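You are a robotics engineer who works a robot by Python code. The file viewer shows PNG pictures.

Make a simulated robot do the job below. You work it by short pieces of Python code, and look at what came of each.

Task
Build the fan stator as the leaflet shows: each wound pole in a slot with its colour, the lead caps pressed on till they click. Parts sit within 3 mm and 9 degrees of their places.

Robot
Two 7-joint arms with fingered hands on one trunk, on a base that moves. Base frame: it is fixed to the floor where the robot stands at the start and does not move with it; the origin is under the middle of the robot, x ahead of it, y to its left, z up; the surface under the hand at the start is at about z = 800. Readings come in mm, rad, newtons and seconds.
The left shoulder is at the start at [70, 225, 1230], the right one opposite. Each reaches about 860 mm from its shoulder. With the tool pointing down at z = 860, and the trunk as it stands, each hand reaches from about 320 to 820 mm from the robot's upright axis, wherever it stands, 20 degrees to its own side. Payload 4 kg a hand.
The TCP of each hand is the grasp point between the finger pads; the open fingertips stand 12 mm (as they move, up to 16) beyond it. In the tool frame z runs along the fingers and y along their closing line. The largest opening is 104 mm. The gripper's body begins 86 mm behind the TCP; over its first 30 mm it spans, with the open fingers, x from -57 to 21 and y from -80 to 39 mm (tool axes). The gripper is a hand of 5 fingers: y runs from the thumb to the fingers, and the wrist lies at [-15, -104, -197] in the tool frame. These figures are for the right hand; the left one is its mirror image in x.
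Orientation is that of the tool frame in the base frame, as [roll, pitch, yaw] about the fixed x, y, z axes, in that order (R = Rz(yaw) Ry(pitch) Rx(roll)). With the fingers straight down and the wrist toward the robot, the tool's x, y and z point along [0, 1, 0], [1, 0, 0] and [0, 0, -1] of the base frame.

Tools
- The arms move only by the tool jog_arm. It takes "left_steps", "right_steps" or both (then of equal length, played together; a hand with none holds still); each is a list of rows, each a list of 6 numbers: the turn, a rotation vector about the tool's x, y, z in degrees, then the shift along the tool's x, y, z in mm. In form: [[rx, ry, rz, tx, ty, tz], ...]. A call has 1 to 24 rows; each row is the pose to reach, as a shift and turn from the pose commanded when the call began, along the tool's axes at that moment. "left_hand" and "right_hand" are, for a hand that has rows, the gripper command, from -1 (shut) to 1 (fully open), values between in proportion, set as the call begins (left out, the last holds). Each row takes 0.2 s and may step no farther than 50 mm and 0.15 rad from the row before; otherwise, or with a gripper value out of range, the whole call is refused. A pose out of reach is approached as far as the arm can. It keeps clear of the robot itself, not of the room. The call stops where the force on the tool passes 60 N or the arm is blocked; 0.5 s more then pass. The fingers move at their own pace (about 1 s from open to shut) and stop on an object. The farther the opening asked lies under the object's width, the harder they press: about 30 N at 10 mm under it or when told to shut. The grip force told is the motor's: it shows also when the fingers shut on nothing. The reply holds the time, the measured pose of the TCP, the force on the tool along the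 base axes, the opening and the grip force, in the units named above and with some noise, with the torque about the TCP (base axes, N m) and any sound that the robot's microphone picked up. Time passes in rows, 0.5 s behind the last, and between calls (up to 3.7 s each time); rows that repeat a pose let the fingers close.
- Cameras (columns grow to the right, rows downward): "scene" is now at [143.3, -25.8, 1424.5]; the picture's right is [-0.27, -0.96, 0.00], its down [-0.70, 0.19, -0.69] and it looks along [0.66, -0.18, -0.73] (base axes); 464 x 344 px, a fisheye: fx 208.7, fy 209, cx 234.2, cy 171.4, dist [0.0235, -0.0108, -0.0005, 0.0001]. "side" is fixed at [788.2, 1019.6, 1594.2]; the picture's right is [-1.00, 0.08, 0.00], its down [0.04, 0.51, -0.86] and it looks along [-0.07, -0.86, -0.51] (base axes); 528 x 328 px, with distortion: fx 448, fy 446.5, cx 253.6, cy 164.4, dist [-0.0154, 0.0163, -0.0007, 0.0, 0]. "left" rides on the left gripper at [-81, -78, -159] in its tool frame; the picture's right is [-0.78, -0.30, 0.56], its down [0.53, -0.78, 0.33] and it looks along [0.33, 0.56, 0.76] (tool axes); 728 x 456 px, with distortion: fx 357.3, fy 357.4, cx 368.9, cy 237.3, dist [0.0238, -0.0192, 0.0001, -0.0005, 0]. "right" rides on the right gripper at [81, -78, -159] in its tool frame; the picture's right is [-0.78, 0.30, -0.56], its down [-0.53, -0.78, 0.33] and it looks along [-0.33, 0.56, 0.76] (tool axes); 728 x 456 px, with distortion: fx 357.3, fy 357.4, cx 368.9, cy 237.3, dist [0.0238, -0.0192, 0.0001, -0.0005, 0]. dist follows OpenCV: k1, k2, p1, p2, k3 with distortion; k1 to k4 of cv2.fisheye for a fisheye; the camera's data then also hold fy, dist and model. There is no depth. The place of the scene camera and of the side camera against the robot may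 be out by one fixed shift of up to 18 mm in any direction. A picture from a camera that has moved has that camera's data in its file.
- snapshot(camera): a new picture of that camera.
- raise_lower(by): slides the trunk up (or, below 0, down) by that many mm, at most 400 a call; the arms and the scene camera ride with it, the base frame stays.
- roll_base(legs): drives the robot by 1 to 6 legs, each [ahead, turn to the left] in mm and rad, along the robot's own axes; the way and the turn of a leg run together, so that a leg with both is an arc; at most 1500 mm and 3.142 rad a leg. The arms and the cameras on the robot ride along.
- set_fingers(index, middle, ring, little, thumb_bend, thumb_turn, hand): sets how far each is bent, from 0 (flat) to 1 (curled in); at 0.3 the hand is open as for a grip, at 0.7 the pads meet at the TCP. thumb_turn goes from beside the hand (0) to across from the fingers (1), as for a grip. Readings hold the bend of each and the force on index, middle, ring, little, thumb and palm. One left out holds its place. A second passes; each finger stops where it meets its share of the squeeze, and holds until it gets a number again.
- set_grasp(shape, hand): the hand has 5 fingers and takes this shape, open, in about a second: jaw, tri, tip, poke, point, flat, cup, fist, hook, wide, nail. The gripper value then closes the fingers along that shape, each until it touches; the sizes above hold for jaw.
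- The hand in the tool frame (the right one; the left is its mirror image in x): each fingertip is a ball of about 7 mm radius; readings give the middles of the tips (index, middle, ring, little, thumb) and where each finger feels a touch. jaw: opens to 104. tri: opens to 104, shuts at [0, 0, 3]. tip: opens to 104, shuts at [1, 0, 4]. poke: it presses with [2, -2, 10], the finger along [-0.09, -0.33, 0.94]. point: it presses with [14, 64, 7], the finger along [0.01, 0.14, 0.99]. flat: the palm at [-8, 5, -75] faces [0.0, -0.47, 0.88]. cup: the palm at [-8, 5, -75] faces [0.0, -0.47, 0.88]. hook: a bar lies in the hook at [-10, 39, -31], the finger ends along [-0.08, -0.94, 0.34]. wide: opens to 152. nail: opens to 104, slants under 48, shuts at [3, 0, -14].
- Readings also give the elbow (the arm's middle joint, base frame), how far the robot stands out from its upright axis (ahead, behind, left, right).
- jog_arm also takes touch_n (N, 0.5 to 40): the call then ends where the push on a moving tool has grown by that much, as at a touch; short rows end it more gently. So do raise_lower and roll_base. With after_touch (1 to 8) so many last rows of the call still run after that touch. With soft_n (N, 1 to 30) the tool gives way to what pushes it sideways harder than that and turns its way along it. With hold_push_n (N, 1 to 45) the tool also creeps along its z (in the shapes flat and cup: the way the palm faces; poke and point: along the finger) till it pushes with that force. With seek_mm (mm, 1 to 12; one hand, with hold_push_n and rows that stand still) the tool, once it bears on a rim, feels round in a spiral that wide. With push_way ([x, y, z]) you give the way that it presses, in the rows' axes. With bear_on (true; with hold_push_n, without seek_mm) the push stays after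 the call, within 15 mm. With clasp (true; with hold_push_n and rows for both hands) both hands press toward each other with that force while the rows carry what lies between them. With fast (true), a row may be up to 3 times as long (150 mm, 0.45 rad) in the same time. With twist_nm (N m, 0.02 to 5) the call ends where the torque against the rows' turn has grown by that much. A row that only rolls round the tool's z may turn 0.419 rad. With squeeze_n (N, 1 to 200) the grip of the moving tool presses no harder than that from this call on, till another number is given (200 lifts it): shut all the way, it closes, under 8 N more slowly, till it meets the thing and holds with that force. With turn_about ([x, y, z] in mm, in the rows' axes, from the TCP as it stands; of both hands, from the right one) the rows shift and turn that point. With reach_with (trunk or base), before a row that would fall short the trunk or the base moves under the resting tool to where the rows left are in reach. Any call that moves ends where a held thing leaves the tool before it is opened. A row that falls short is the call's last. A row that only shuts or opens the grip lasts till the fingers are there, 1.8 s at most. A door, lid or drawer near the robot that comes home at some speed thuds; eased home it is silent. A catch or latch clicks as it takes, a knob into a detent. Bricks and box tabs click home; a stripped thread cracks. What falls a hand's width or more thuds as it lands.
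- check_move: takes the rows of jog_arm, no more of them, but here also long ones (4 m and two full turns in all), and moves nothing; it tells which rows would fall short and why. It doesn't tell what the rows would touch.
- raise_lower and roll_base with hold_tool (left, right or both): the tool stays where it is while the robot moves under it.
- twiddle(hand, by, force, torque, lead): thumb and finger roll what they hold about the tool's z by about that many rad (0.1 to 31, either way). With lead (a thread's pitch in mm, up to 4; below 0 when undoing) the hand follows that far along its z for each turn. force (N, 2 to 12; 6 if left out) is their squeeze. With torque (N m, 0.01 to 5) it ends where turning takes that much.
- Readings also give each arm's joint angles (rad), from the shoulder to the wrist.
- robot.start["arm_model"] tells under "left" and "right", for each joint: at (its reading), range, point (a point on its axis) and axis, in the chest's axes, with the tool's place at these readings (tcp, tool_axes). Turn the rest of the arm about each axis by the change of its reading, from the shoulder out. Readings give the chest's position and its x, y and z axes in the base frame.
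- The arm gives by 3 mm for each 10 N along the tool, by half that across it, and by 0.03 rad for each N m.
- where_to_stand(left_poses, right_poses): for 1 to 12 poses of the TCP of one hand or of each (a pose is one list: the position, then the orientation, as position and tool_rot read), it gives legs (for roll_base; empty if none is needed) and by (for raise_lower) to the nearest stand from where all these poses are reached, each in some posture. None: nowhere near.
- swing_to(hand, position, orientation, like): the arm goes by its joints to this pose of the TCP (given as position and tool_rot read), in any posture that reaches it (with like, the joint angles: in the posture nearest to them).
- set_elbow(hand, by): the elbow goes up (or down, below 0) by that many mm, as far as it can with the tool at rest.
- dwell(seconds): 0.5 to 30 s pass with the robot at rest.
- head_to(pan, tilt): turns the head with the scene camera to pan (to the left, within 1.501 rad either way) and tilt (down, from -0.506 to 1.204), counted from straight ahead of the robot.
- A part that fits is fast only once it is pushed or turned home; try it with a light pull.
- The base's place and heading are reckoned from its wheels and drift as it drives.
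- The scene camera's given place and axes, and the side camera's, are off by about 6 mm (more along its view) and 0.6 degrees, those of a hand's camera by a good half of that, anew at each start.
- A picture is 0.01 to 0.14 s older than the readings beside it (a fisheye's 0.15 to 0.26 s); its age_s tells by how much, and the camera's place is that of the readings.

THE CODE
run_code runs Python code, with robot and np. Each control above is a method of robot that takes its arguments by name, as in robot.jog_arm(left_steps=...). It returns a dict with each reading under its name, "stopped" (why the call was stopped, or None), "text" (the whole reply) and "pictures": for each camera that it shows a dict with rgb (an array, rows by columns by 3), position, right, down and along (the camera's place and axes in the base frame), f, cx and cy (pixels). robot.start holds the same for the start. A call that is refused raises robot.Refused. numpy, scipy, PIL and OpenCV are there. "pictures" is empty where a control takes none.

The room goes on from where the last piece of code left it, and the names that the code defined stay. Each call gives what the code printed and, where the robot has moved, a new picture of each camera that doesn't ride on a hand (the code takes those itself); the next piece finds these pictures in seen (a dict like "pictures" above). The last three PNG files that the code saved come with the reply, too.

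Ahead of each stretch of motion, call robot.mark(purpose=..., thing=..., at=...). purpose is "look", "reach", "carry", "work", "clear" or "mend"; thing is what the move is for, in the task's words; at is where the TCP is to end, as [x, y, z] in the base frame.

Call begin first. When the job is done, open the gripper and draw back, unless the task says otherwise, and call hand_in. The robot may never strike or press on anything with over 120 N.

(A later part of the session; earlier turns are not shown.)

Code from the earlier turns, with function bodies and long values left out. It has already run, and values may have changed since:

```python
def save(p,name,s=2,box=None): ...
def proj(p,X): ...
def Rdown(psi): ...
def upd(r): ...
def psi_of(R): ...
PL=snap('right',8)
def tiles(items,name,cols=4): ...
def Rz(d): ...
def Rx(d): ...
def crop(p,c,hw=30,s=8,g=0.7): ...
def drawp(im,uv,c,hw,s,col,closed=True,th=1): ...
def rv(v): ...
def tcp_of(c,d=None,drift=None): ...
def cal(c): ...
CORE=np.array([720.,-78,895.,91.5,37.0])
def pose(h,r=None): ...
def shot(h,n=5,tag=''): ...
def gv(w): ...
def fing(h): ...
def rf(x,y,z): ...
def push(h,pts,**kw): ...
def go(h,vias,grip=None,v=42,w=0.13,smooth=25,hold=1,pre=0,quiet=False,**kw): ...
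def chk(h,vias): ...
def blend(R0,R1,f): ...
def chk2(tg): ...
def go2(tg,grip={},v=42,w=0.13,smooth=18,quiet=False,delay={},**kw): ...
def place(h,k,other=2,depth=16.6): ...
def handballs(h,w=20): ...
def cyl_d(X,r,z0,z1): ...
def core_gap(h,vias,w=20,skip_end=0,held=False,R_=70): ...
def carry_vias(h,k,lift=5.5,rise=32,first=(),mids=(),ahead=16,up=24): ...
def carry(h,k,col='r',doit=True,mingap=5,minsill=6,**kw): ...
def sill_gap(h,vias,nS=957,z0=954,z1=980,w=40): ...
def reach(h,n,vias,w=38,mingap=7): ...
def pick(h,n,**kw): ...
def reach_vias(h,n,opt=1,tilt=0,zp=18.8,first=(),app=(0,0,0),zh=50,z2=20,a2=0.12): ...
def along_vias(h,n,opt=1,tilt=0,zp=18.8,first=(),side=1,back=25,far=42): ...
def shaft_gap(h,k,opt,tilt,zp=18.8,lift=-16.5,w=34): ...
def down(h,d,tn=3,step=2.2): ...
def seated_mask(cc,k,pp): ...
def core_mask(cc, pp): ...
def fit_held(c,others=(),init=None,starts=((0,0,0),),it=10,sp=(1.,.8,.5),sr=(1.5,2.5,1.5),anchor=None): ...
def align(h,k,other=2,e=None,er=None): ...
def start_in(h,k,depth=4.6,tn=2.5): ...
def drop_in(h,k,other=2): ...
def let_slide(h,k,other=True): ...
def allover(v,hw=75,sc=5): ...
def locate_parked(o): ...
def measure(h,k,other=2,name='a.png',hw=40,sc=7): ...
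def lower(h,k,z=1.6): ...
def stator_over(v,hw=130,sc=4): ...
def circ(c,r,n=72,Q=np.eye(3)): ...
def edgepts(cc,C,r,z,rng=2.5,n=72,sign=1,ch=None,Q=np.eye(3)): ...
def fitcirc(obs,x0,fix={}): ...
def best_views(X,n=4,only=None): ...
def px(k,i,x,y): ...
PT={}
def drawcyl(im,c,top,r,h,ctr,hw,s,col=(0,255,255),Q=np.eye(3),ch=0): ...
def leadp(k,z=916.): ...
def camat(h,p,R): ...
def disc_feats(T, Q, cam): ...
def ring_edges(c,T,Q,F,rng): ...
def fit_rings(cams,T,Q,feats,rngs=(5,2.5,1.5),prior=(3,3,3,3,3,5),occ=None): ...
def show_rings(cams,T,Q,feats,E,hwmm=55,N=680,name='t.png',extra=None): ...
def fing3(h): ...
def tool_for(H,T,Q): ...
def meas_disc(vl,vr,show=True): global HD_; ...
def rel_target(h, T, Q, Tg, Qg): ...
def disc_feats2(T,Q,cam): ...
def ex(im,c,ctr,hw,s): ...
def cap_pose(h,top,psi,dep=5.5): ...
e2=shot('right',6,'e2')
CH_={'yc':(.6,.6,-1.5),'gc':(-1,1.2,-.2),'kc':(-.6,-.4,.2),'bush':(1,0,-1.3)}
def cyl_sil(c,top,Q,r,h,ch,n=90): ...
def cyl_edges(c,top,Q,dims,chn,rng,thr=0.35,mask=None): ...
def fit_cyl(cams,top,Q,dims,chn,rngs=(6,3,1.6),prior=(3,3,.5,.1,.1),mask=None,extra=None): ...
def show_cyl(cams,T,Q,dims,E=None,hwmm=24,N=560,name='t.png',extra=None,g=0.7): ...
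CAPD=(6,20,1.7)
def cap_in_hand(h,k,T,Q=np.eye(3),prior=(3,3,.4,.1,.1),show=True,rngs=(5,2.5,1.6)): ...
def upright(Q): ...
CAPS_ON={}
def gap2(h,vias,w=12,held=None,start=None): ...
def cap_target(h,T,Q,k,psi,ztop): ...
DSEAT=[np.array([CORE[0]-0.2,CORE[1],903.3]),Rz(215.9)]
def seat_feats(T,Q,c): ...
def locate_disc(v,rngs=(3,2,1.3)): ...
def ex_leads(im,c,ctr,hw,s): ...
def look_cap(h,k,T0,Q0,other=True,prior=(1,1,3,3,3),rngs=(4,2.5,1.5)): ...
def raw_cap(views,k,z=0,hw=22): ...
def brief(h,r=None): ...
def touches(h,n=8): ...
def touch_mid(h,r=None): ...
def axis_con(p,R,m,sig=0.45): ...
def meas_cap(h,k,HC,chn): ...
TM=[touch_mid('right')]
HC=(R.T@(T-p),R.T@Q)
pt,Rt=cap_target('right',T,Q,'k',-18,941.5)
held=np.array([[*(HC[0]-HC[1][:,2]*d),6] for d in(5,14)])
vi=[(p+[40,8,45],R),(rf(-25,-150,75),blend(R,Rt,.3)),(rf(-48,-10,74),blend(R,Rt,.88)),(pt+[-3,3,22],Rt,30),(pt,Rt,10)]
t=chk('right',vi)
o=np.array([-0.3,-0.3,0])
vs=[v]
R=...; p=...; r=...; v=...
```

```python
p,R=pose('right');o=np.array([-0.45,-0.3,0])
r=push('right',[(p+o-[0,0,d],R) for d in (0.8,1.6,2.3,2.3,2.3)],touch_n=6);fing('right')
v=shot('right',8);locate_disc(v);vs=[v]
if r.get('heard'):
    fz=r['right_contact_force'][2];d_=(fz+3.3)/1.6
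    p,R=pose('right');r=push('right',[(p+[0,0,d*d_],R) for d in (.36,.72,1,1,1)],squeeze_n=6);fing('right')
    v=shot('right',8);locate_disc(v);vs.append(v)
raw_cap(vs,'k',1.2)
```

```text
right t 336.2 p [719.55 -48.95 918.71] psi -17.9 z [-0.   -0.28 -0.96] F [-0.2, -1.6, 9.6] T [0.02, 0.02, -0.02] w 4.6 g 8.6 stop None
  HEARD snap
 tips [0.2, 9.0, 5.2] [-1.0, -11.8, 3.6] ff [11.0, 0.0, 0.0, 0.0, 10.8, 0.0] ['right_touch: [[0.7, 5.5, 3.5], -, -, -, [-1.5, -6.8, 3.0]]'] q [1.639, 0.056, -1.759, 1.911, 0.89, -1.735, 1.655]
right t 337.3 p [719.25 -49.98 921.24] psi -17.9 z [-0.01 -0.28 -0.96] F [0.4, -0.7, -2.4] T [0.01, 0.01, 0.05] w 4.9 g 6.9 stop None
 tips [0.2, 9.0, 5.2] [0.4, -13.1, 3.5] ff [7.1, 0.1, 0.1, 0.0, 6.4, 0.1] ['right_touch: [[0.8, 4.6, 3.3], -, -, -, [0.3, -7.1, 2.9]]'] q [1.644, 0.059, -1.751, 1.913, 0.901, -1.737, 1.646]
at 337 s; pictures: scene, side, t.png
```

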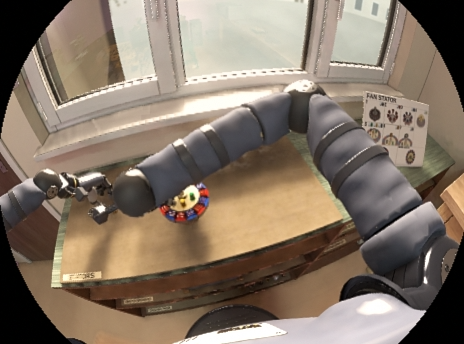

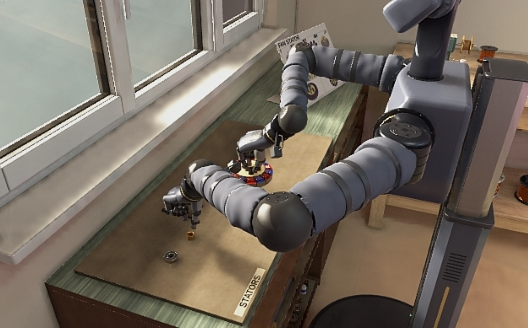

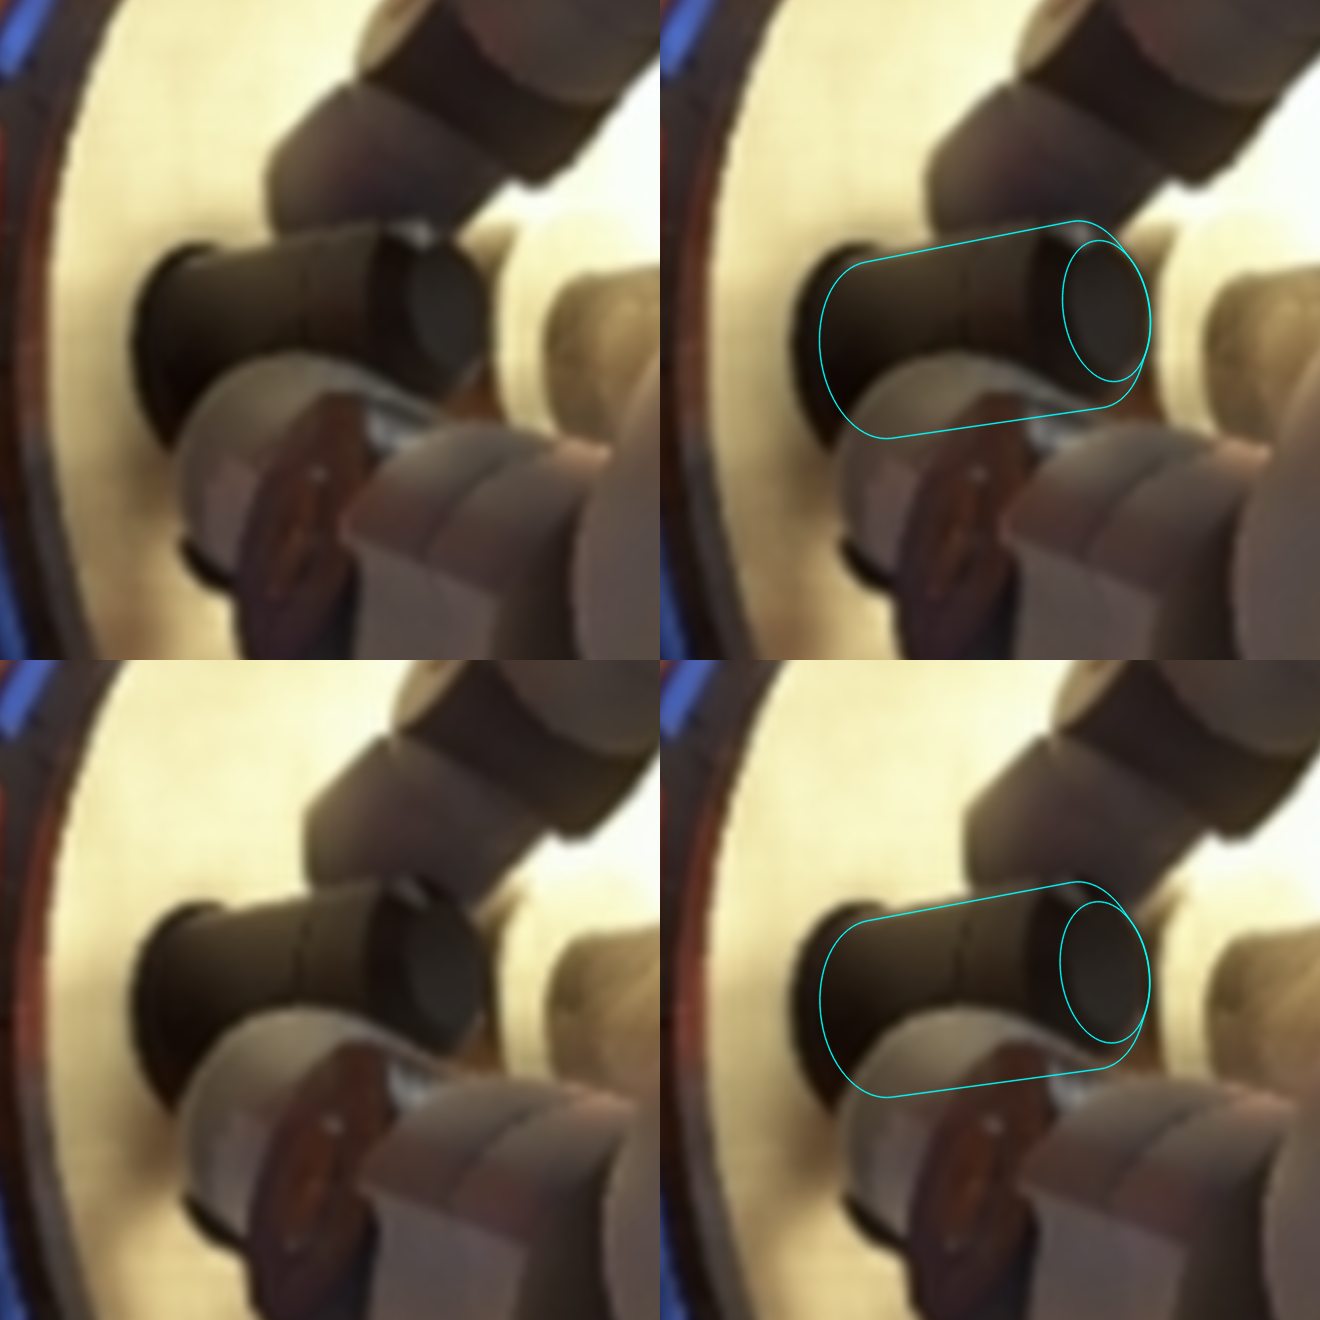

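```python
CAPS_ON['k']=924.5
cands={k:v for k,v in globals().items() if isinstance(v,dict) and 'rgb' in v and 'position' in v}
LF=np.array([470,-720,930.])
o=[]
for k,v in cands.items():
    d=LF-v['position']
    if v['rgb'].shape[1]==728 and d@v['along']>0.75*np.linalg.norm(d):o.append((int(np.linalg.norm(d)),k,proj(v,LF).round().tolist()))
print(sorted(o))
import glob,os
print(sorted(glob.glob('*.png'),key=os.path.getmtime)[:40])
m1=shot('left',8,'m1');c=cal(m1);BD=(10.5,14,0.4)
T,Q,E,e=fit_cyl([c],[*PT['bush'][:2],826.8],np.eye(3),BD,(.3,-.3,-1),prior=(3,3,.3,.1,.1));print(T,e);show_cyl([c],T,Q,BD,E)
save(m1,'b1.png',2)
```

```text
[(378, 'PL', [175.0, 257.0]), (589, 'C2', [450.0, 58.0]), (592, 'r2', [449.0, 63.0]), (612, 'C4', [566.0, 2.0]), (614, 'r4', [565.0, 8.0]), (626, 'C1', [414.0, 94.0]), (629, 'r1', [415.0, 98.0]), (639, 'Rr', [473.0, 496.0]), (642, 'C3', [456.0, 46.0]), (646, 'r3', [455.0, 50.0]), (783, 'h1', [623.0, 100.0])]
['l.png', 'r.png', 's.png', 'c.png', 'a.png', 'b.png', 'a1.png', 'a2.png', 's1.png', 'b1.png', 'b2.png', 't2.png', 't.png']
[886.01 115.15 826.88] (np.float64(-0.19), np.float64(0.23))
at 337 s; pictures: t.png, b1.png
```

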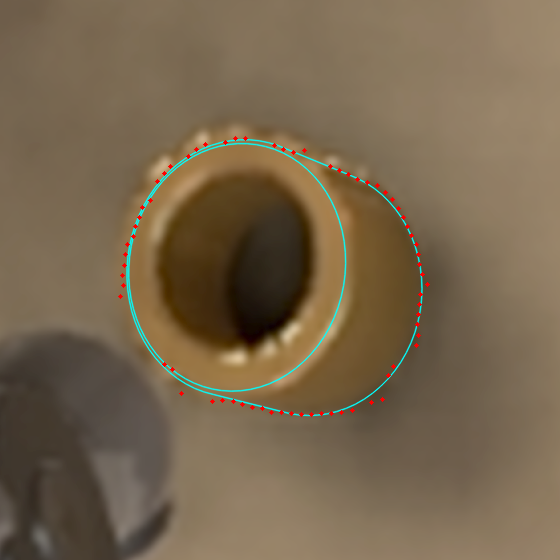

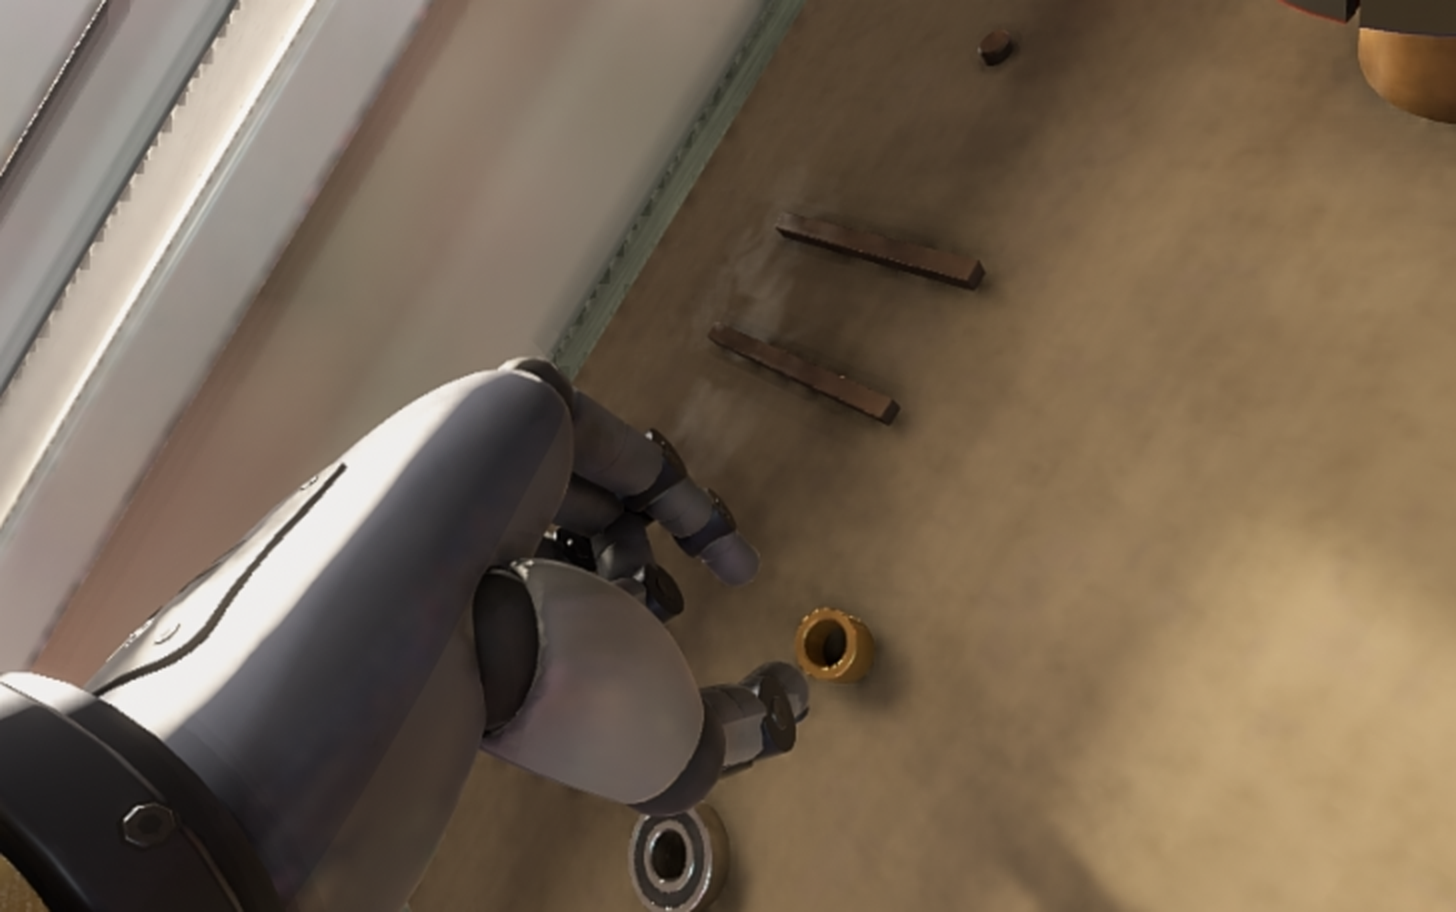

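```python
save(PL,'l.png',4,(40,110,400,440))
BRD=(17,9,0.5)
def brg_feats(T,Q,c): return [(np.zeros(3),7.3,(.33,.33,.33),1,None,30)]
ctr=proj(c,PT['brg']);hw=38;s=9;im=np.ascontiguousarray(crop(c,ctr,hw,s));drawcyl(im,c,PT['brg'],17,9,ctr,hw,s);drawp(im,proj(c,circ(PT['brg'],7.3)),ctr,hw,s,(255,0,0))
c2=cal(e2);ctr=proj(c2,PT['brg']);hw=24;s=14;i2=np.ascontiguousarray(crop(c2,ctr,hw,s));drawcyl(i2,c2,PT['brg'],17,9,ctr,hw,s)
tiles([im,i2],'t.png',2)
```

```text
at 337 s; pictures: l.png, t.png
```

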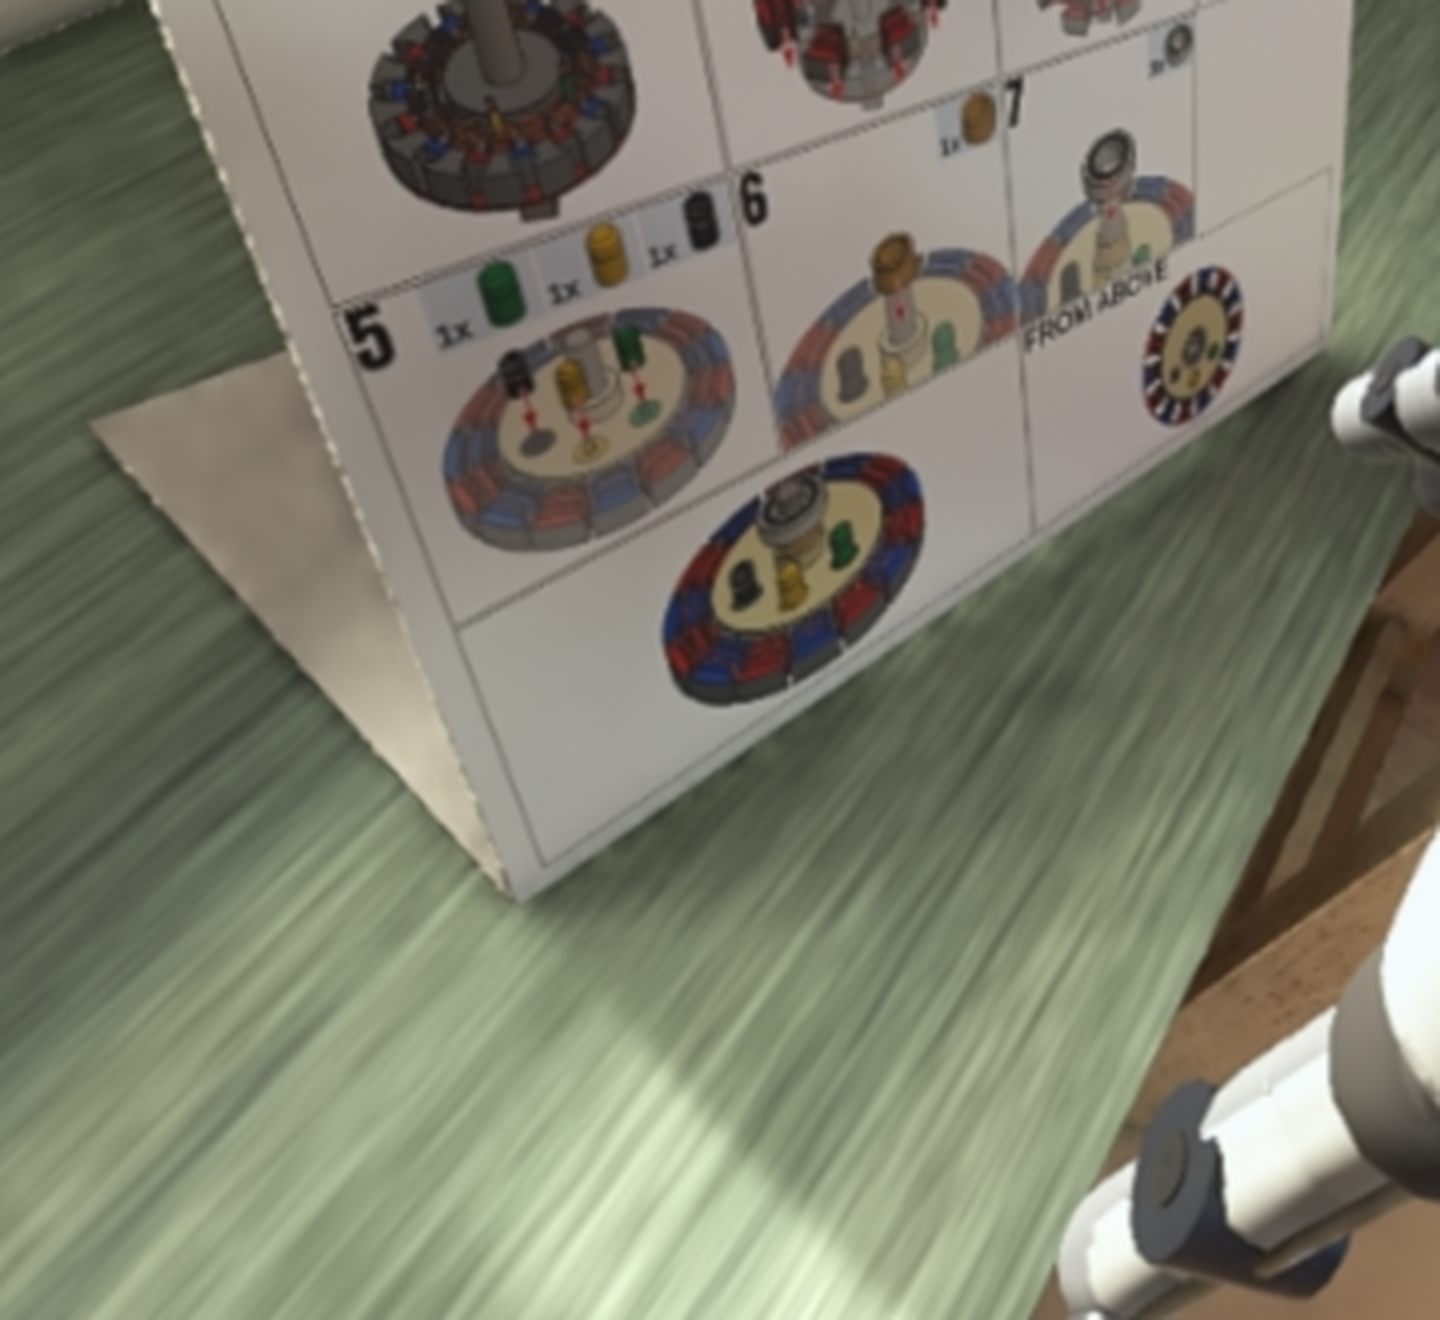

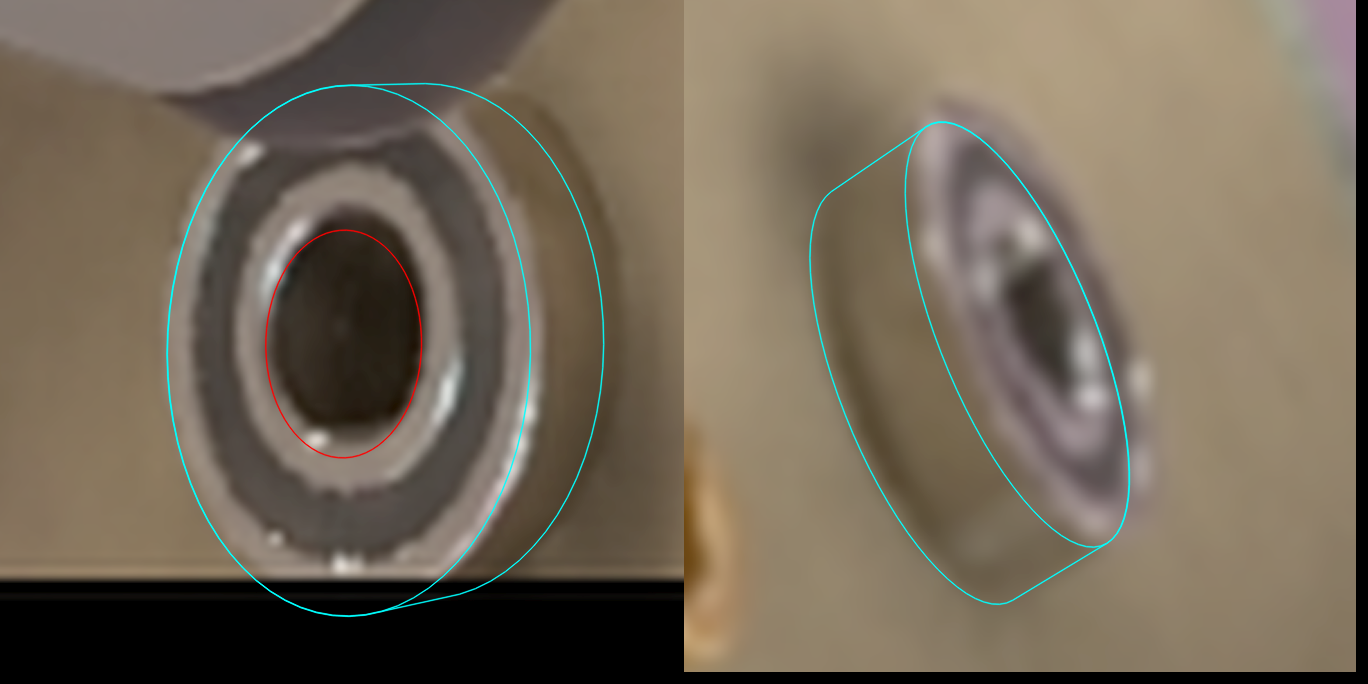

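```python
BD=(10.9,14,0.5)
def bush_feats(T,Q,c): return [(np.zeros(3),7.45,(.5,.4,.1),1,None,36)]
T,Q,E,e=fit_cyl([c],T,np.eye(3),BD,(.3,-.3,-1),prior=(3,3,.3,.1,.1));T2,Q2,E2,e2_=fit_rings([c],T,np.eye(3),bush_feats,rngs=(3,1.5),prior=(3,3,.2,.1,.1,.1));print(T,e,T2,e2_)
TB=(T+T2)/2
REST=(rf(70,-185,78),Rdown(58)@Rx(-12));cr=camat('right',*REST);print([proj(cr,X).round().tolist() for X in(CORE[:3],CORE[:3]+[0,0,75])])
p,R=pose('right')
vr=[(p+[0,0,26],R,13),(p+[-4,4,58],R,30),(rf(0,-70,92),blend(R,REST[1],.45)),REST]
Rg=Rdown(-54.4);pg=TB-[0,0,14]-Rg@[0,-1.0,13.2]
vl=[(pg+[0,0,15],Rg,12),(pg,Rg,6)]
print(gap2('right',vr,w=24),chk2({'left':vl,'right':vr}))
robot.mark(purpose='reach',thing='brass bush',at=pg.round().tolist())
upd(robot.set_grasp(shape='tri',hand='left'))
r=go2({'left':vl,'right':vr},{'right':gv(23),'left':-0.28},delay={'right':2,'left':3},smooth=12);fing3('left')
m2=shot('left',6,'m2');c=cal(m2);T,Q,E,e=fit_cyl([c],TB,np.eye(3),BD,(.3,-.3,-1),prior=(3,3,.3,.1,.1));T2,Q2,E2,e2_=fit_rings([c],T,np.eye(3),bush_feats,rngs=(3,1.5),prior=(3,3,.2,.1,.1,.1))
p,R=pose('left');print(T,T2,e,e2_,'top in tool',R.T@(T-p),R.T@(T2-p));show_cyl([c],T,Q,BD,E,30)
m3=shot('right',8,'m3');save(m3,'b2.png',2)
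```

```text
[886.15 115.39 826.81] (np.float64(0.16), np.float64(0.39)) [886.04 114.72 826.81] 0.13799949266026673
[[270.0, 129.0], [311.0, 64.0]]
[3, 5, 13, 21, 23, 22, 23, 25, 29, 35, 43, 51, 59, 67, 75, 76, 79, 83, 87, 93, 99, 107, 114, 122, 125] every row is in reach
left t 343.5 p [888.07 113.06 825.43] psi -54.6 z [ 0.   -0.01 -1.  ] F [0.3, -0.5, 0.0] T [-0.01, -0.03, 0.01] w 37.2 g 0.2 stop None
right t 343.5 p [ 704.58 -275.47  972.  ] psi 58.3 z [ 0.11  0.18 -0.98] F [0.2, -0.7, 0.1] T [-0.01, 0.0, 0.03] w 23.3 g 0.0 stop None
 tips [[-8.7, 26.4, 3.9], [9.2, 26.3, 4.5]] [0.6, -27.5, 3.5] ff [0.0, 0.0, 0.0, 0.0, 0.0, 0.0] []
[887.33 115.21 826.7 ] [886.93 114.79 826.7 ] (np.float64(0.18), np.float64(0.3)) 0.1230204801620397 top in tool [ 0.64 -2.17 -1.27] [ 0.07 -2.07 -1.28]
at 344 s; pictures: scene, side, t.png, b2.png
```

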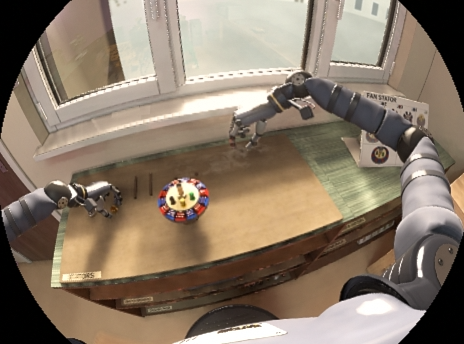

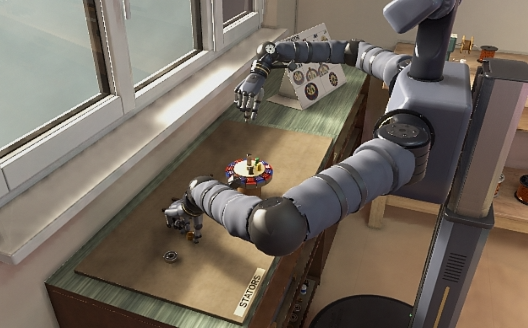

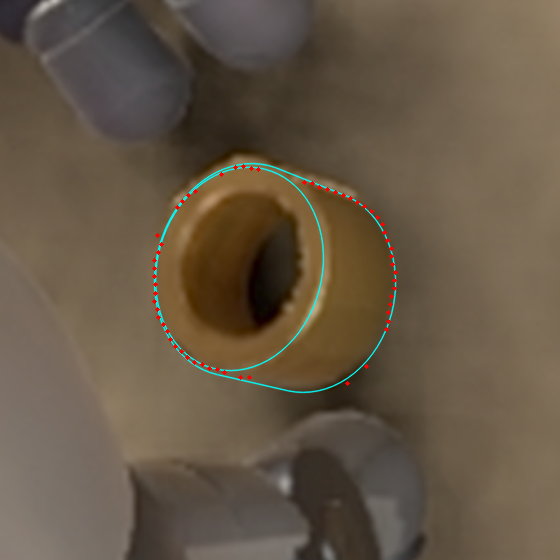

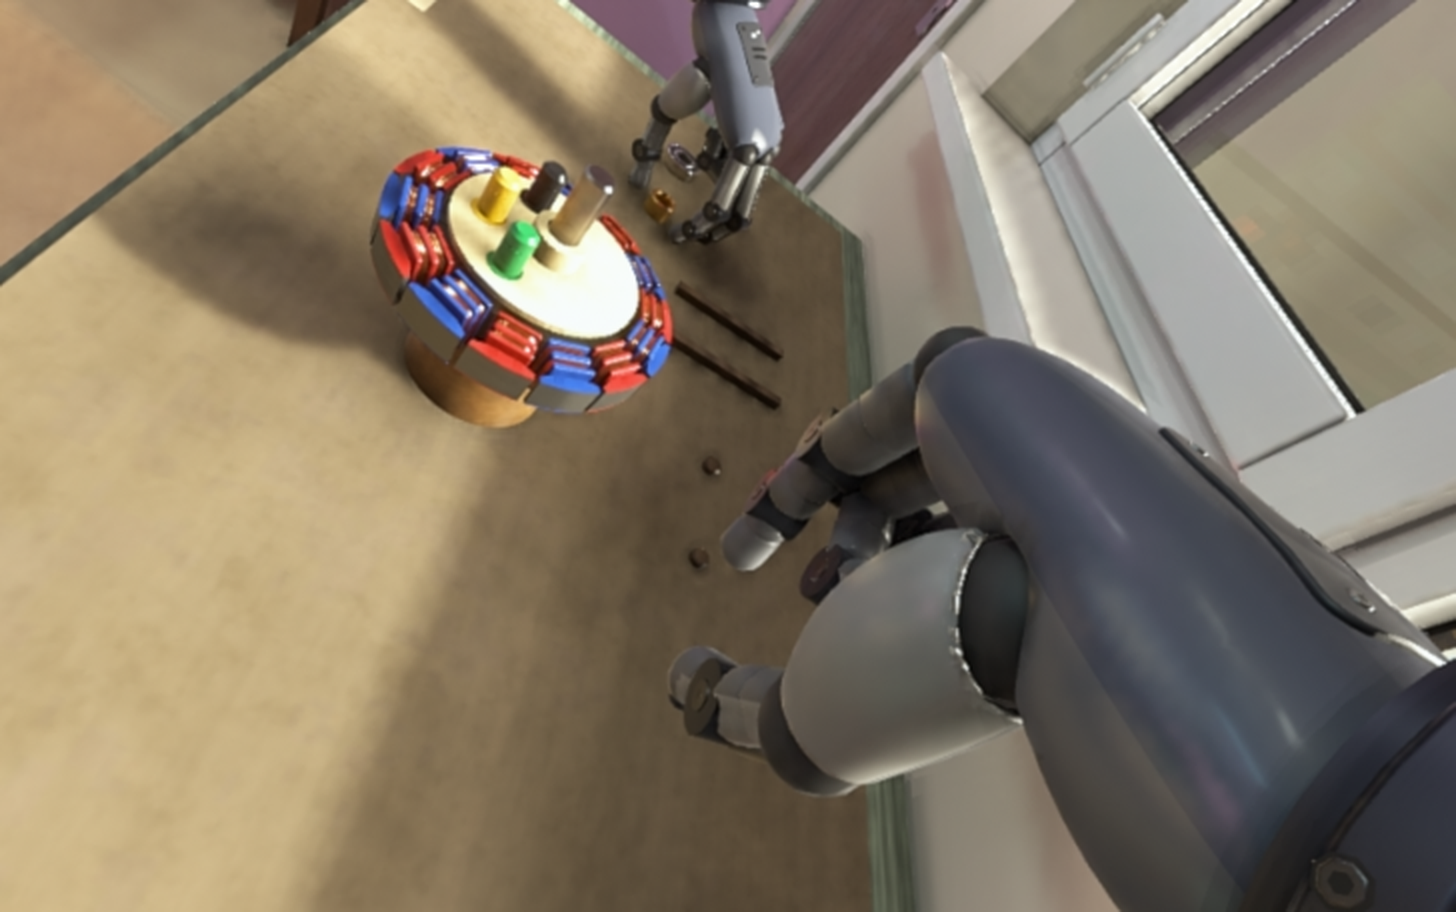

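```python
p,R=pose('left');q=p+R@[0.5,-1.2,-0.5];r=push('left',[(q,R)]*4,grip=-1,squeeze_n=6);fing3('left')
robot.mark(purpose='carry',thing='brass bush',at=[721,-79,929])
p,R=pose('left');r=go('left',[(p+[0,0,22],R,10)],pre=1,hold=0);fing3('left');p1,R1=pose('left')
m4=shot('left',8,'m4');c=cal(m4)
def bush_feats(T,Q,c): return [(np.zeros(3),7.45,(.5,.4,.1),1,None,36)]
T,Q,E,e=fit_cyl([c],(T+T2)/2+p1-p,np.eye(3),BD,(.3,-.3,-1),prior=(2,2,.7,3,3));T2,Q2,E2,e2_=fit_rings([c],T,Q,bush_feats,rngs=(3,1.5),prior=(2,2,.5,2,2,.1))
print(T,T2,Q[:2,2]*57.3,Q2[:2,2]*57.3,e,e2_,'top in tool',R1.T@(T-p1),R1.T@(T2-p1))
show_cyl([c],T,Q,BD,E,24,680,extra=lambda im,c,ctr,hw,s:drawp(im,proj(c,circ(T2,7.45,Q=Q2)),ctr,hw,s,(255,0,255)))
```

```text
left t 344.8 p [887.45 114.04 826.05] psi -54.7 z [ 0.   -0.01 -1.  ] F [0.5, 0.9, -0.5] T [-0.02, -0.01, -0.03] w 14.6 g 3.9 stop None
 tips [[-9.5, 13.3, 4.2], [9.4, 13.8, 4.1]] [-0.6, -17.9, 3.0] ff [1.4, 0.8, 0.0, 0.0, 1.9, 0.0] ['left_touch: [[-5.9, 8.0, 4.7], [5.3, 8.8, 3.8], -, -, [0.2, -12.1, 3.0]]']
left t 346.3 p [886.52 114.62 849.05] psi -54.6 z [ 0.   -0.01 -1.  ] F [1.4, -0.2, 0.3] T [-0.01, 0.0, -0.01] w 15.3 g 6.1 stop None
 tips [[-8.2, 13.7, 3.9], [9.4, 13.8, 4.1]] [-0.2, -15.8, 2.7] ff [3.4, 2.6, 0.0, 0.1, 5.3, 0.0] ['left_touch: [[-5.8, 9.4, 4.0], [5.4, 10.6, 4.3], -, -, [-0.2, -10.6, 2.8]]']
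[886.89 113.68 850.12] [886.04 113.77 850.11] [ 0.36 -3.01] [ 0.1  -3.67] (np.float64(-0.09), np.float64(0.19)) 0.052705218167283456 top in tool [-0.24  0.98 -1.07] [-0.88  0.42 -1.06]
at 346 s; pictures: scene, side, t.png
```

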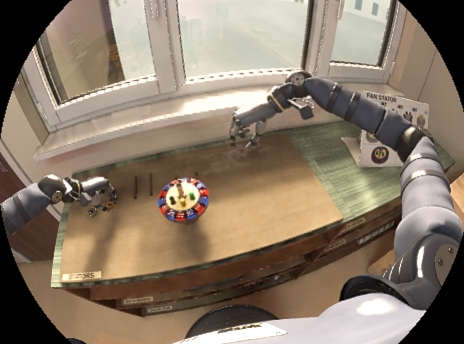

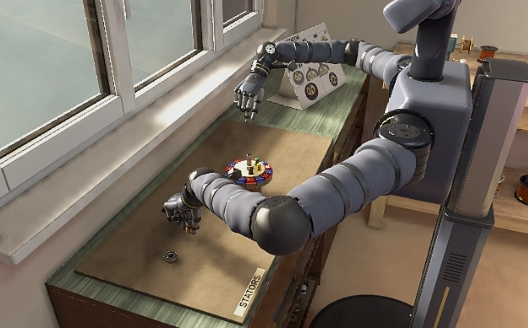

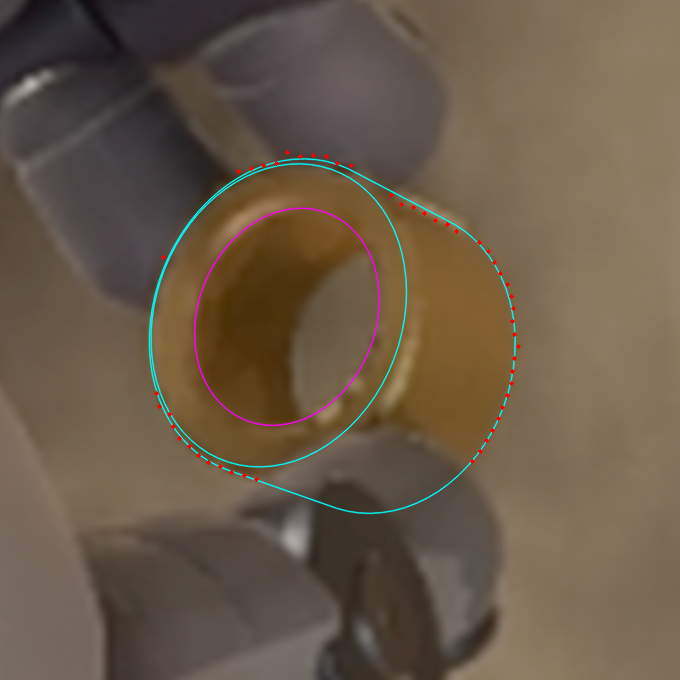

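```python
Tb=(T+2*T2)/3;Qb=rv([3.2,-0.7,0])@np.eye(3);print(Qb[:2,2]*57.3)
def shaft_target(h,T,Q,psi,ztop):
    p,R=pose(h);D=upright(Q);D=Rz(psi-psi_of(D@R))@D;return np.array([*CORE[:2],ztop])+D@(p-T),D@R
p,R=pose('left');HB=(R.T@(Tb-p),R.T@Qb)
pt,Rt=shaft_target('left',Tb,Qb,-54.4,948.4+14+5.5)
vi=[(p+[-14,-16,70],R),(pt+[45,70,18],Rt),(pt+[0,0,12],Rt,30),(pt,Rt,10)]
held=np.array([[0,0,4,11.]]);t=chk('left',vi);print(gap2('left',vi,w=22,held=held),t)
r=go('left',vi,hold=2);fing3('left')
n1=shot('left',8,'n1');n2=shot('right',8,'n2')
def seat_feats(T,Q,c): return [(np.array([0,0,0.]),45.,(.3,.4,.3),-1,None,140)]
Es=[locate_disc(v)[0] for v in(n1,n2)];print(n1['d'],n2['d'],n1['dfit'],n2['dfit'])
p,R=tcp_of(n1);T0,Q0=p+R@HB[0],R@HB[1];print('pred',T0-CORE[:3],Q0[:2,2]*57.3)
def ex_shaft(im,c,ctr,hw,s):
    drawcyl(im,c,[*CORE[:2],948.4],7,33,ctr,hw,s,(0,0,255),ch=1)
    for k in 'gyk':drawcyl(im,c,leadp(k,924.5),6,20,ctr,hw,s,(255,0,255),ch=1.7)
show_cyl([cal(n1),cal(n2)],T0,Q0,BD,None,34,680,extra=ex_shaft,g=.9)
show_rings([cal(n1),cal(n2)],*DSEAT,seat_feats,Es,62,name='t2.png',extra=ex_shaft)
```

```text
[-0.7 -3.2]
[160, 161, 159, 156, 154, 152, 149, 141, 132, 123, 114, 105, 97, 90, 83, 77, 73, 70, 68, 68, 67, 49, 26, 14, 7, 3] every row is in reach
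left t 349.2 p [720.99 -78.73 964.9 ] psi -54.3 z [-0.01 -0.05 -1.  ] F [-1.3, 0.9, -0.7] T [0.01, 0.03, 0.02] w 14.3 g 6.2 stop None
 tips [[-8.8, 12.7, 4.9], [9.4, 13.8, 4.1]] [-0.2, -15.8, 2.7] ff [3.8, 2.6, 0.0, 0.1, 5.8, 0.0] ['left_touch: [[-5.9, 8.5, 3.7], [5.6, 9.8, 4.0], -, -, [-0.5, -11.4, 2.5]]']
[ 0.08 -0.95 -0.35  0.01  0.02 -0.  ] [ 0.14  1.37 -0.95 -0.09  0.09  0.  ] 0.09117741934167485 0.10287668983906083
pred [-0.25 -1.48 70.46] [ 0.19 -0.61]
at 349 s; pictures: scene, side, t.png, t2.png
```

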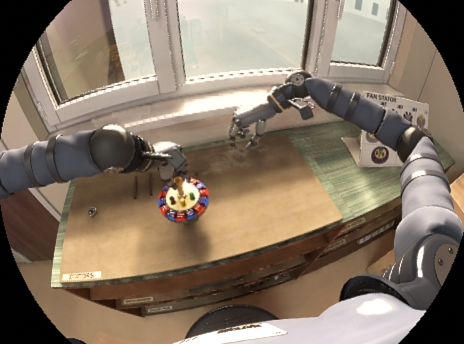

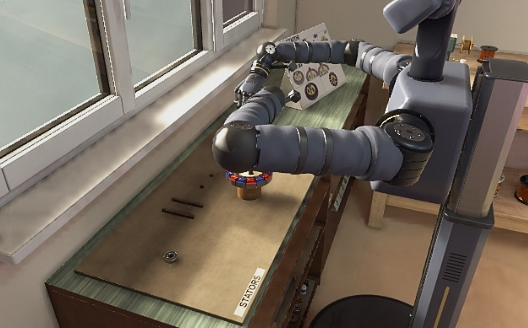

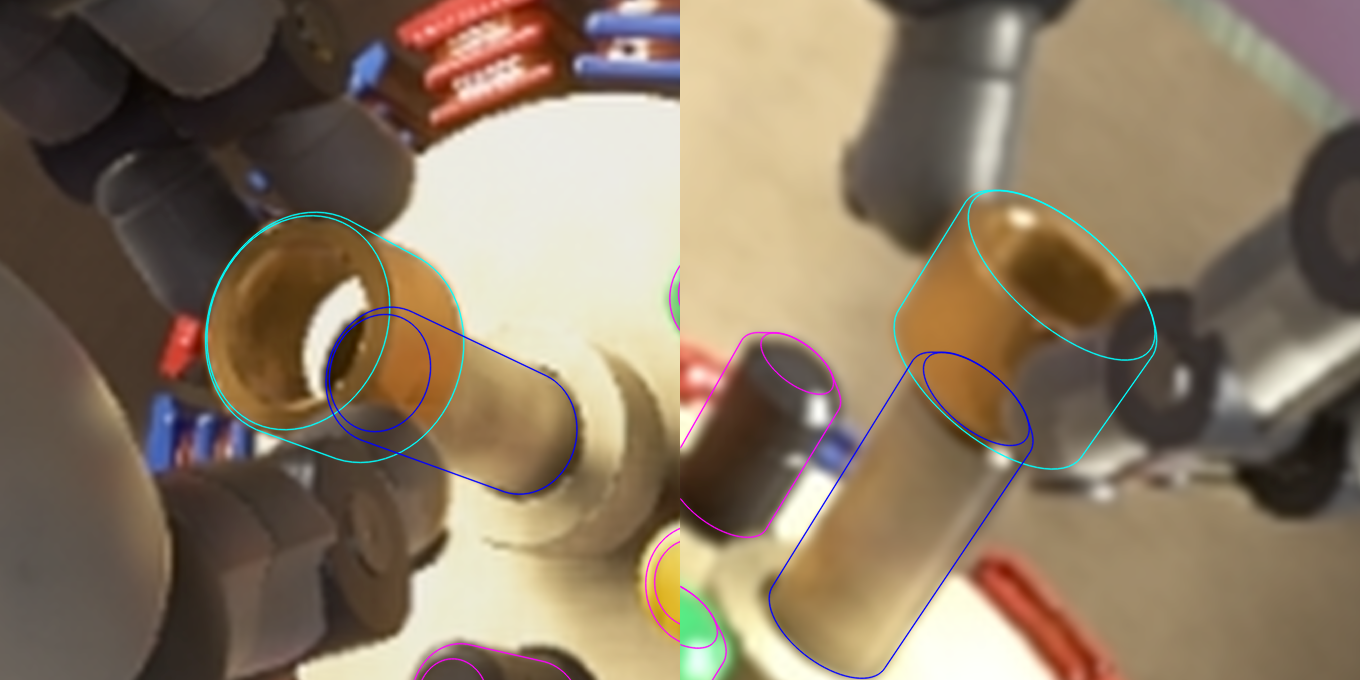

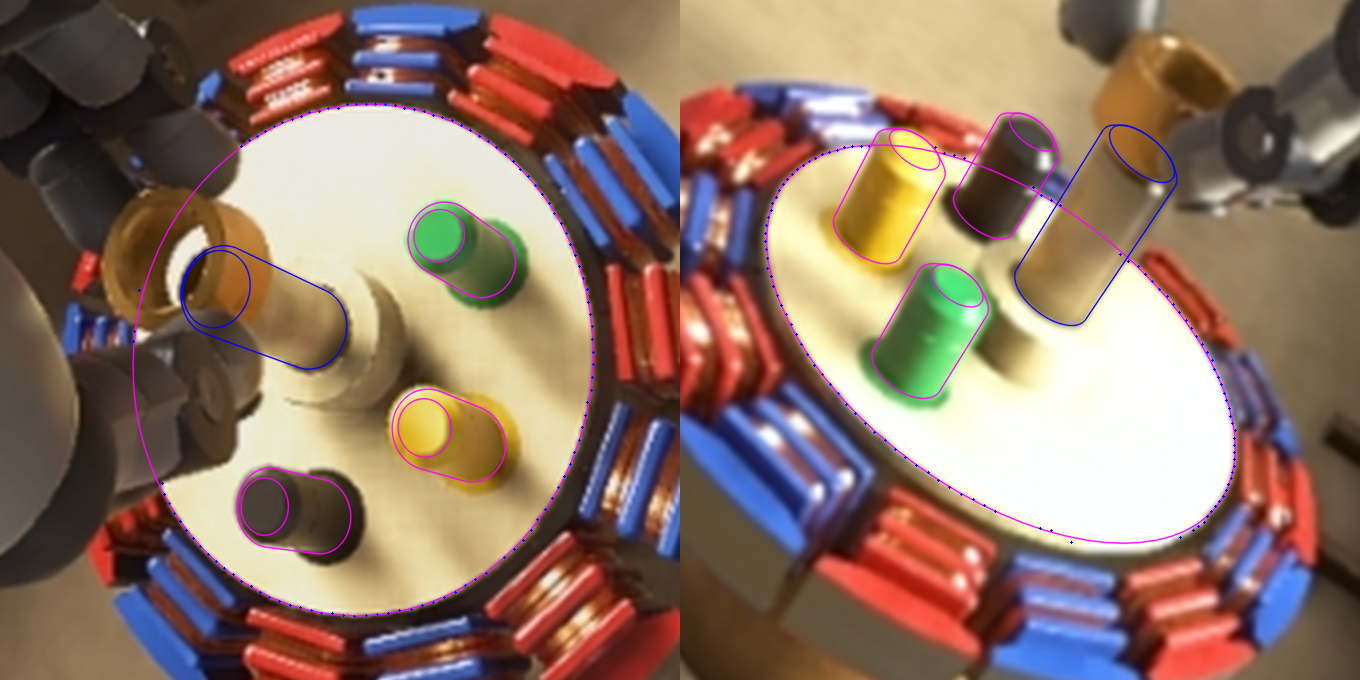

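```python
p,R=pose('left');o=np.array([0.3,1.1,0]);Rn=rv([0.5,0.2,0])@R
ds=[1,2.5,4.5,6.5,9,13,17.5,22,26,29.5,32.5,34.5,36,37.5,38.5]
r=push('left',[(p+o*(1-0.35*min(1,d/30))-[0,0,d],Rn) for d in ds],touch_n=4);fing3('left')
n3=shot('left',6,'n3');n4=shot('right',6,'n4');Es=[locate_disc(v)[0] for v in(n3,n4)];print(n3['d'],n4['d'])
p,R=tcp_of(n3);T0,Q0=p+R@HB[0],R@HB[1];print('pred',T0-CORE[:3],T0[2],Q0[:2,2]*57.3)
show_cyl([cal(n3),cal(n4)],np.array([*CORE[:2],929.3]),np.eye(3),BD,None,40,680,g=.9)
```

```text
left t 352.6 p [722.62 -78.25 927.97] psi -54.4 z [-0.01 -0.05 -1.  ] F [1.0, 0.1, 2.0] T [0.04, 0.02, -0.03] w 14.2 g 5.9 stop None
 tips [[-8.8, 12.7, 4.9], [9.7, 13.1, 3.6]] [0.2, -16.8, 3.0] ff [3.9, 3.2, 0.0, 0.0, 6.3, 0.0] ['left_touch: [[-6.7, 9.5, 4.2], [4.7, 8.4, 3.8], -, -, [-0.8, -10.9, 3.2]]']
[-0.41 -0.49 -0.02 -0.   -0.05  0.  ] [-0.05  1.06 -1.18  0.04  0.03 -0.  ]
pred [ 0.89 -0.53 33.86] 929.0566964009228 [ 0.09 -0.58]
at 353 s; pictures: scene, side, t.png
```

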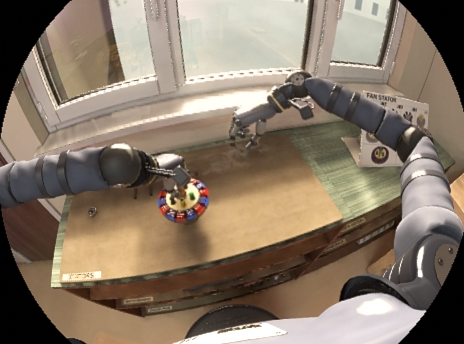

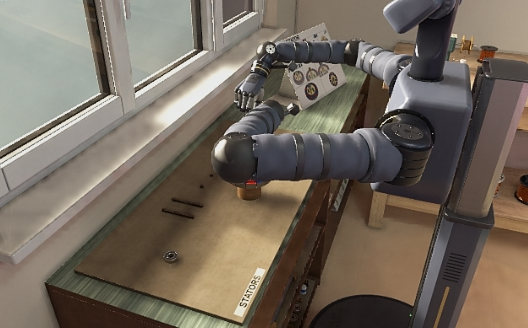

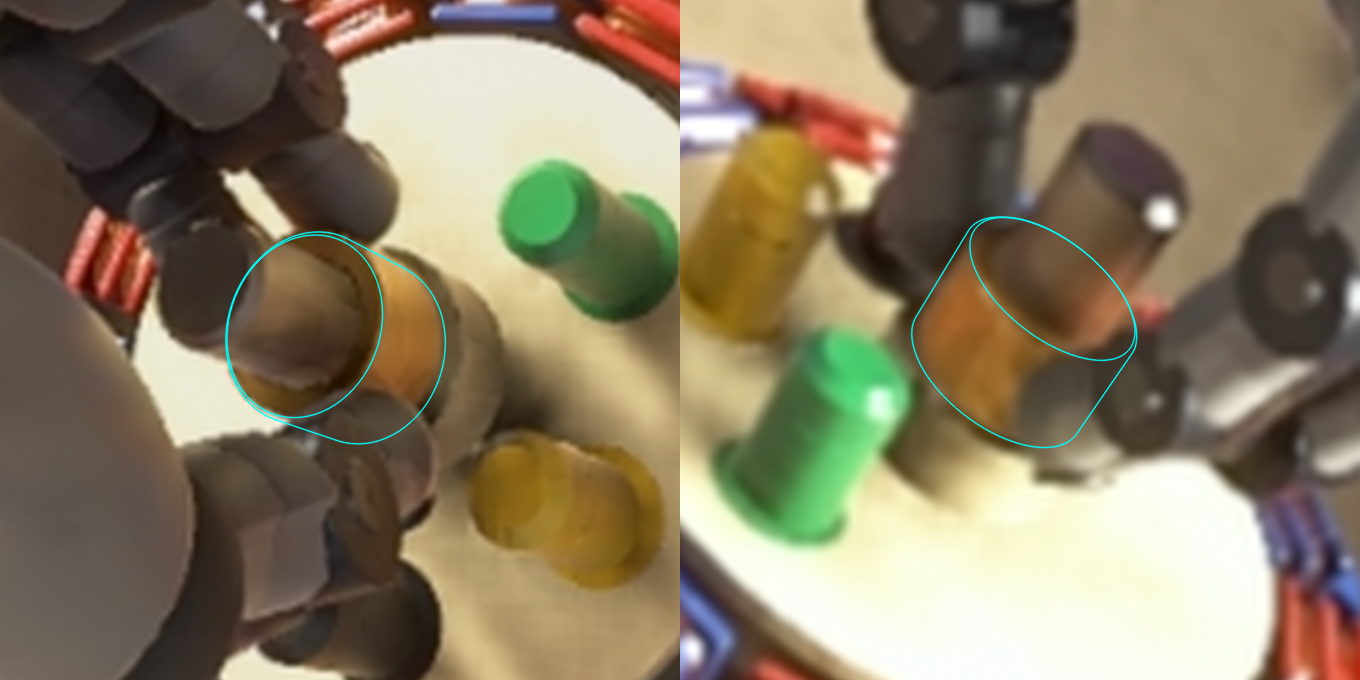

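```python
robot.mark(purpose='work',thing='brass bush',at=[721,-79,928])
p,R=pose('left');r=push('left',[(p+[0.2,0,-d],R) for d in(1,1.8,1.8)]);z_=pose('left')[0][2]
PB=np.array([933.2,190.8,822.8]);Rb=Rdown(-54.4);pb=PB+[0,0,42]
p,R=pose('left')
vl=[(p+[0,0,20],R,10),(p+[0,0,50],R,26),(pb+[-50,-60,75],Rb),(pb,Rb,28)]
print(chk('left',vl+[(pb-[0,0,45],Rb)]),sill_gap('left',vl,w=100))
robot.mark(purpose='clear',thing='brass bush',at=(p+[0,0,50]).round().tolist())
r=go('left',vl[:1],grip=-0.48,pre=2,hold=0);fing3('left')
```

```text
left t 353.3 p [722.63 -78.56 927.52] psi -54.4 z [-0.01 -0.05 -1.  ] F [-0.1, 0.2, 3.6] T [0.01, 0.01, -0.01] w 14.3 g 6.1 stop None
every row is in reach 130
left t 356.5 p [722.35 -78.18 945.25] psi -54.3 z [-0.01 -0.05 -1.  ] F [0.3, 0.2, 0.7] T [0.05, -0.03, 0.02] w 27.5 g 0.2 stop None
 tips [[-8.5, 21.0, 4.1], [8.8, 20.9, 4.1]] [1.2, -21.9, 3.4] ff [0.1, 0.0, 0.0, 0.0, 0.0, 0.0] []
at 356 s; pictures: scene, side
```

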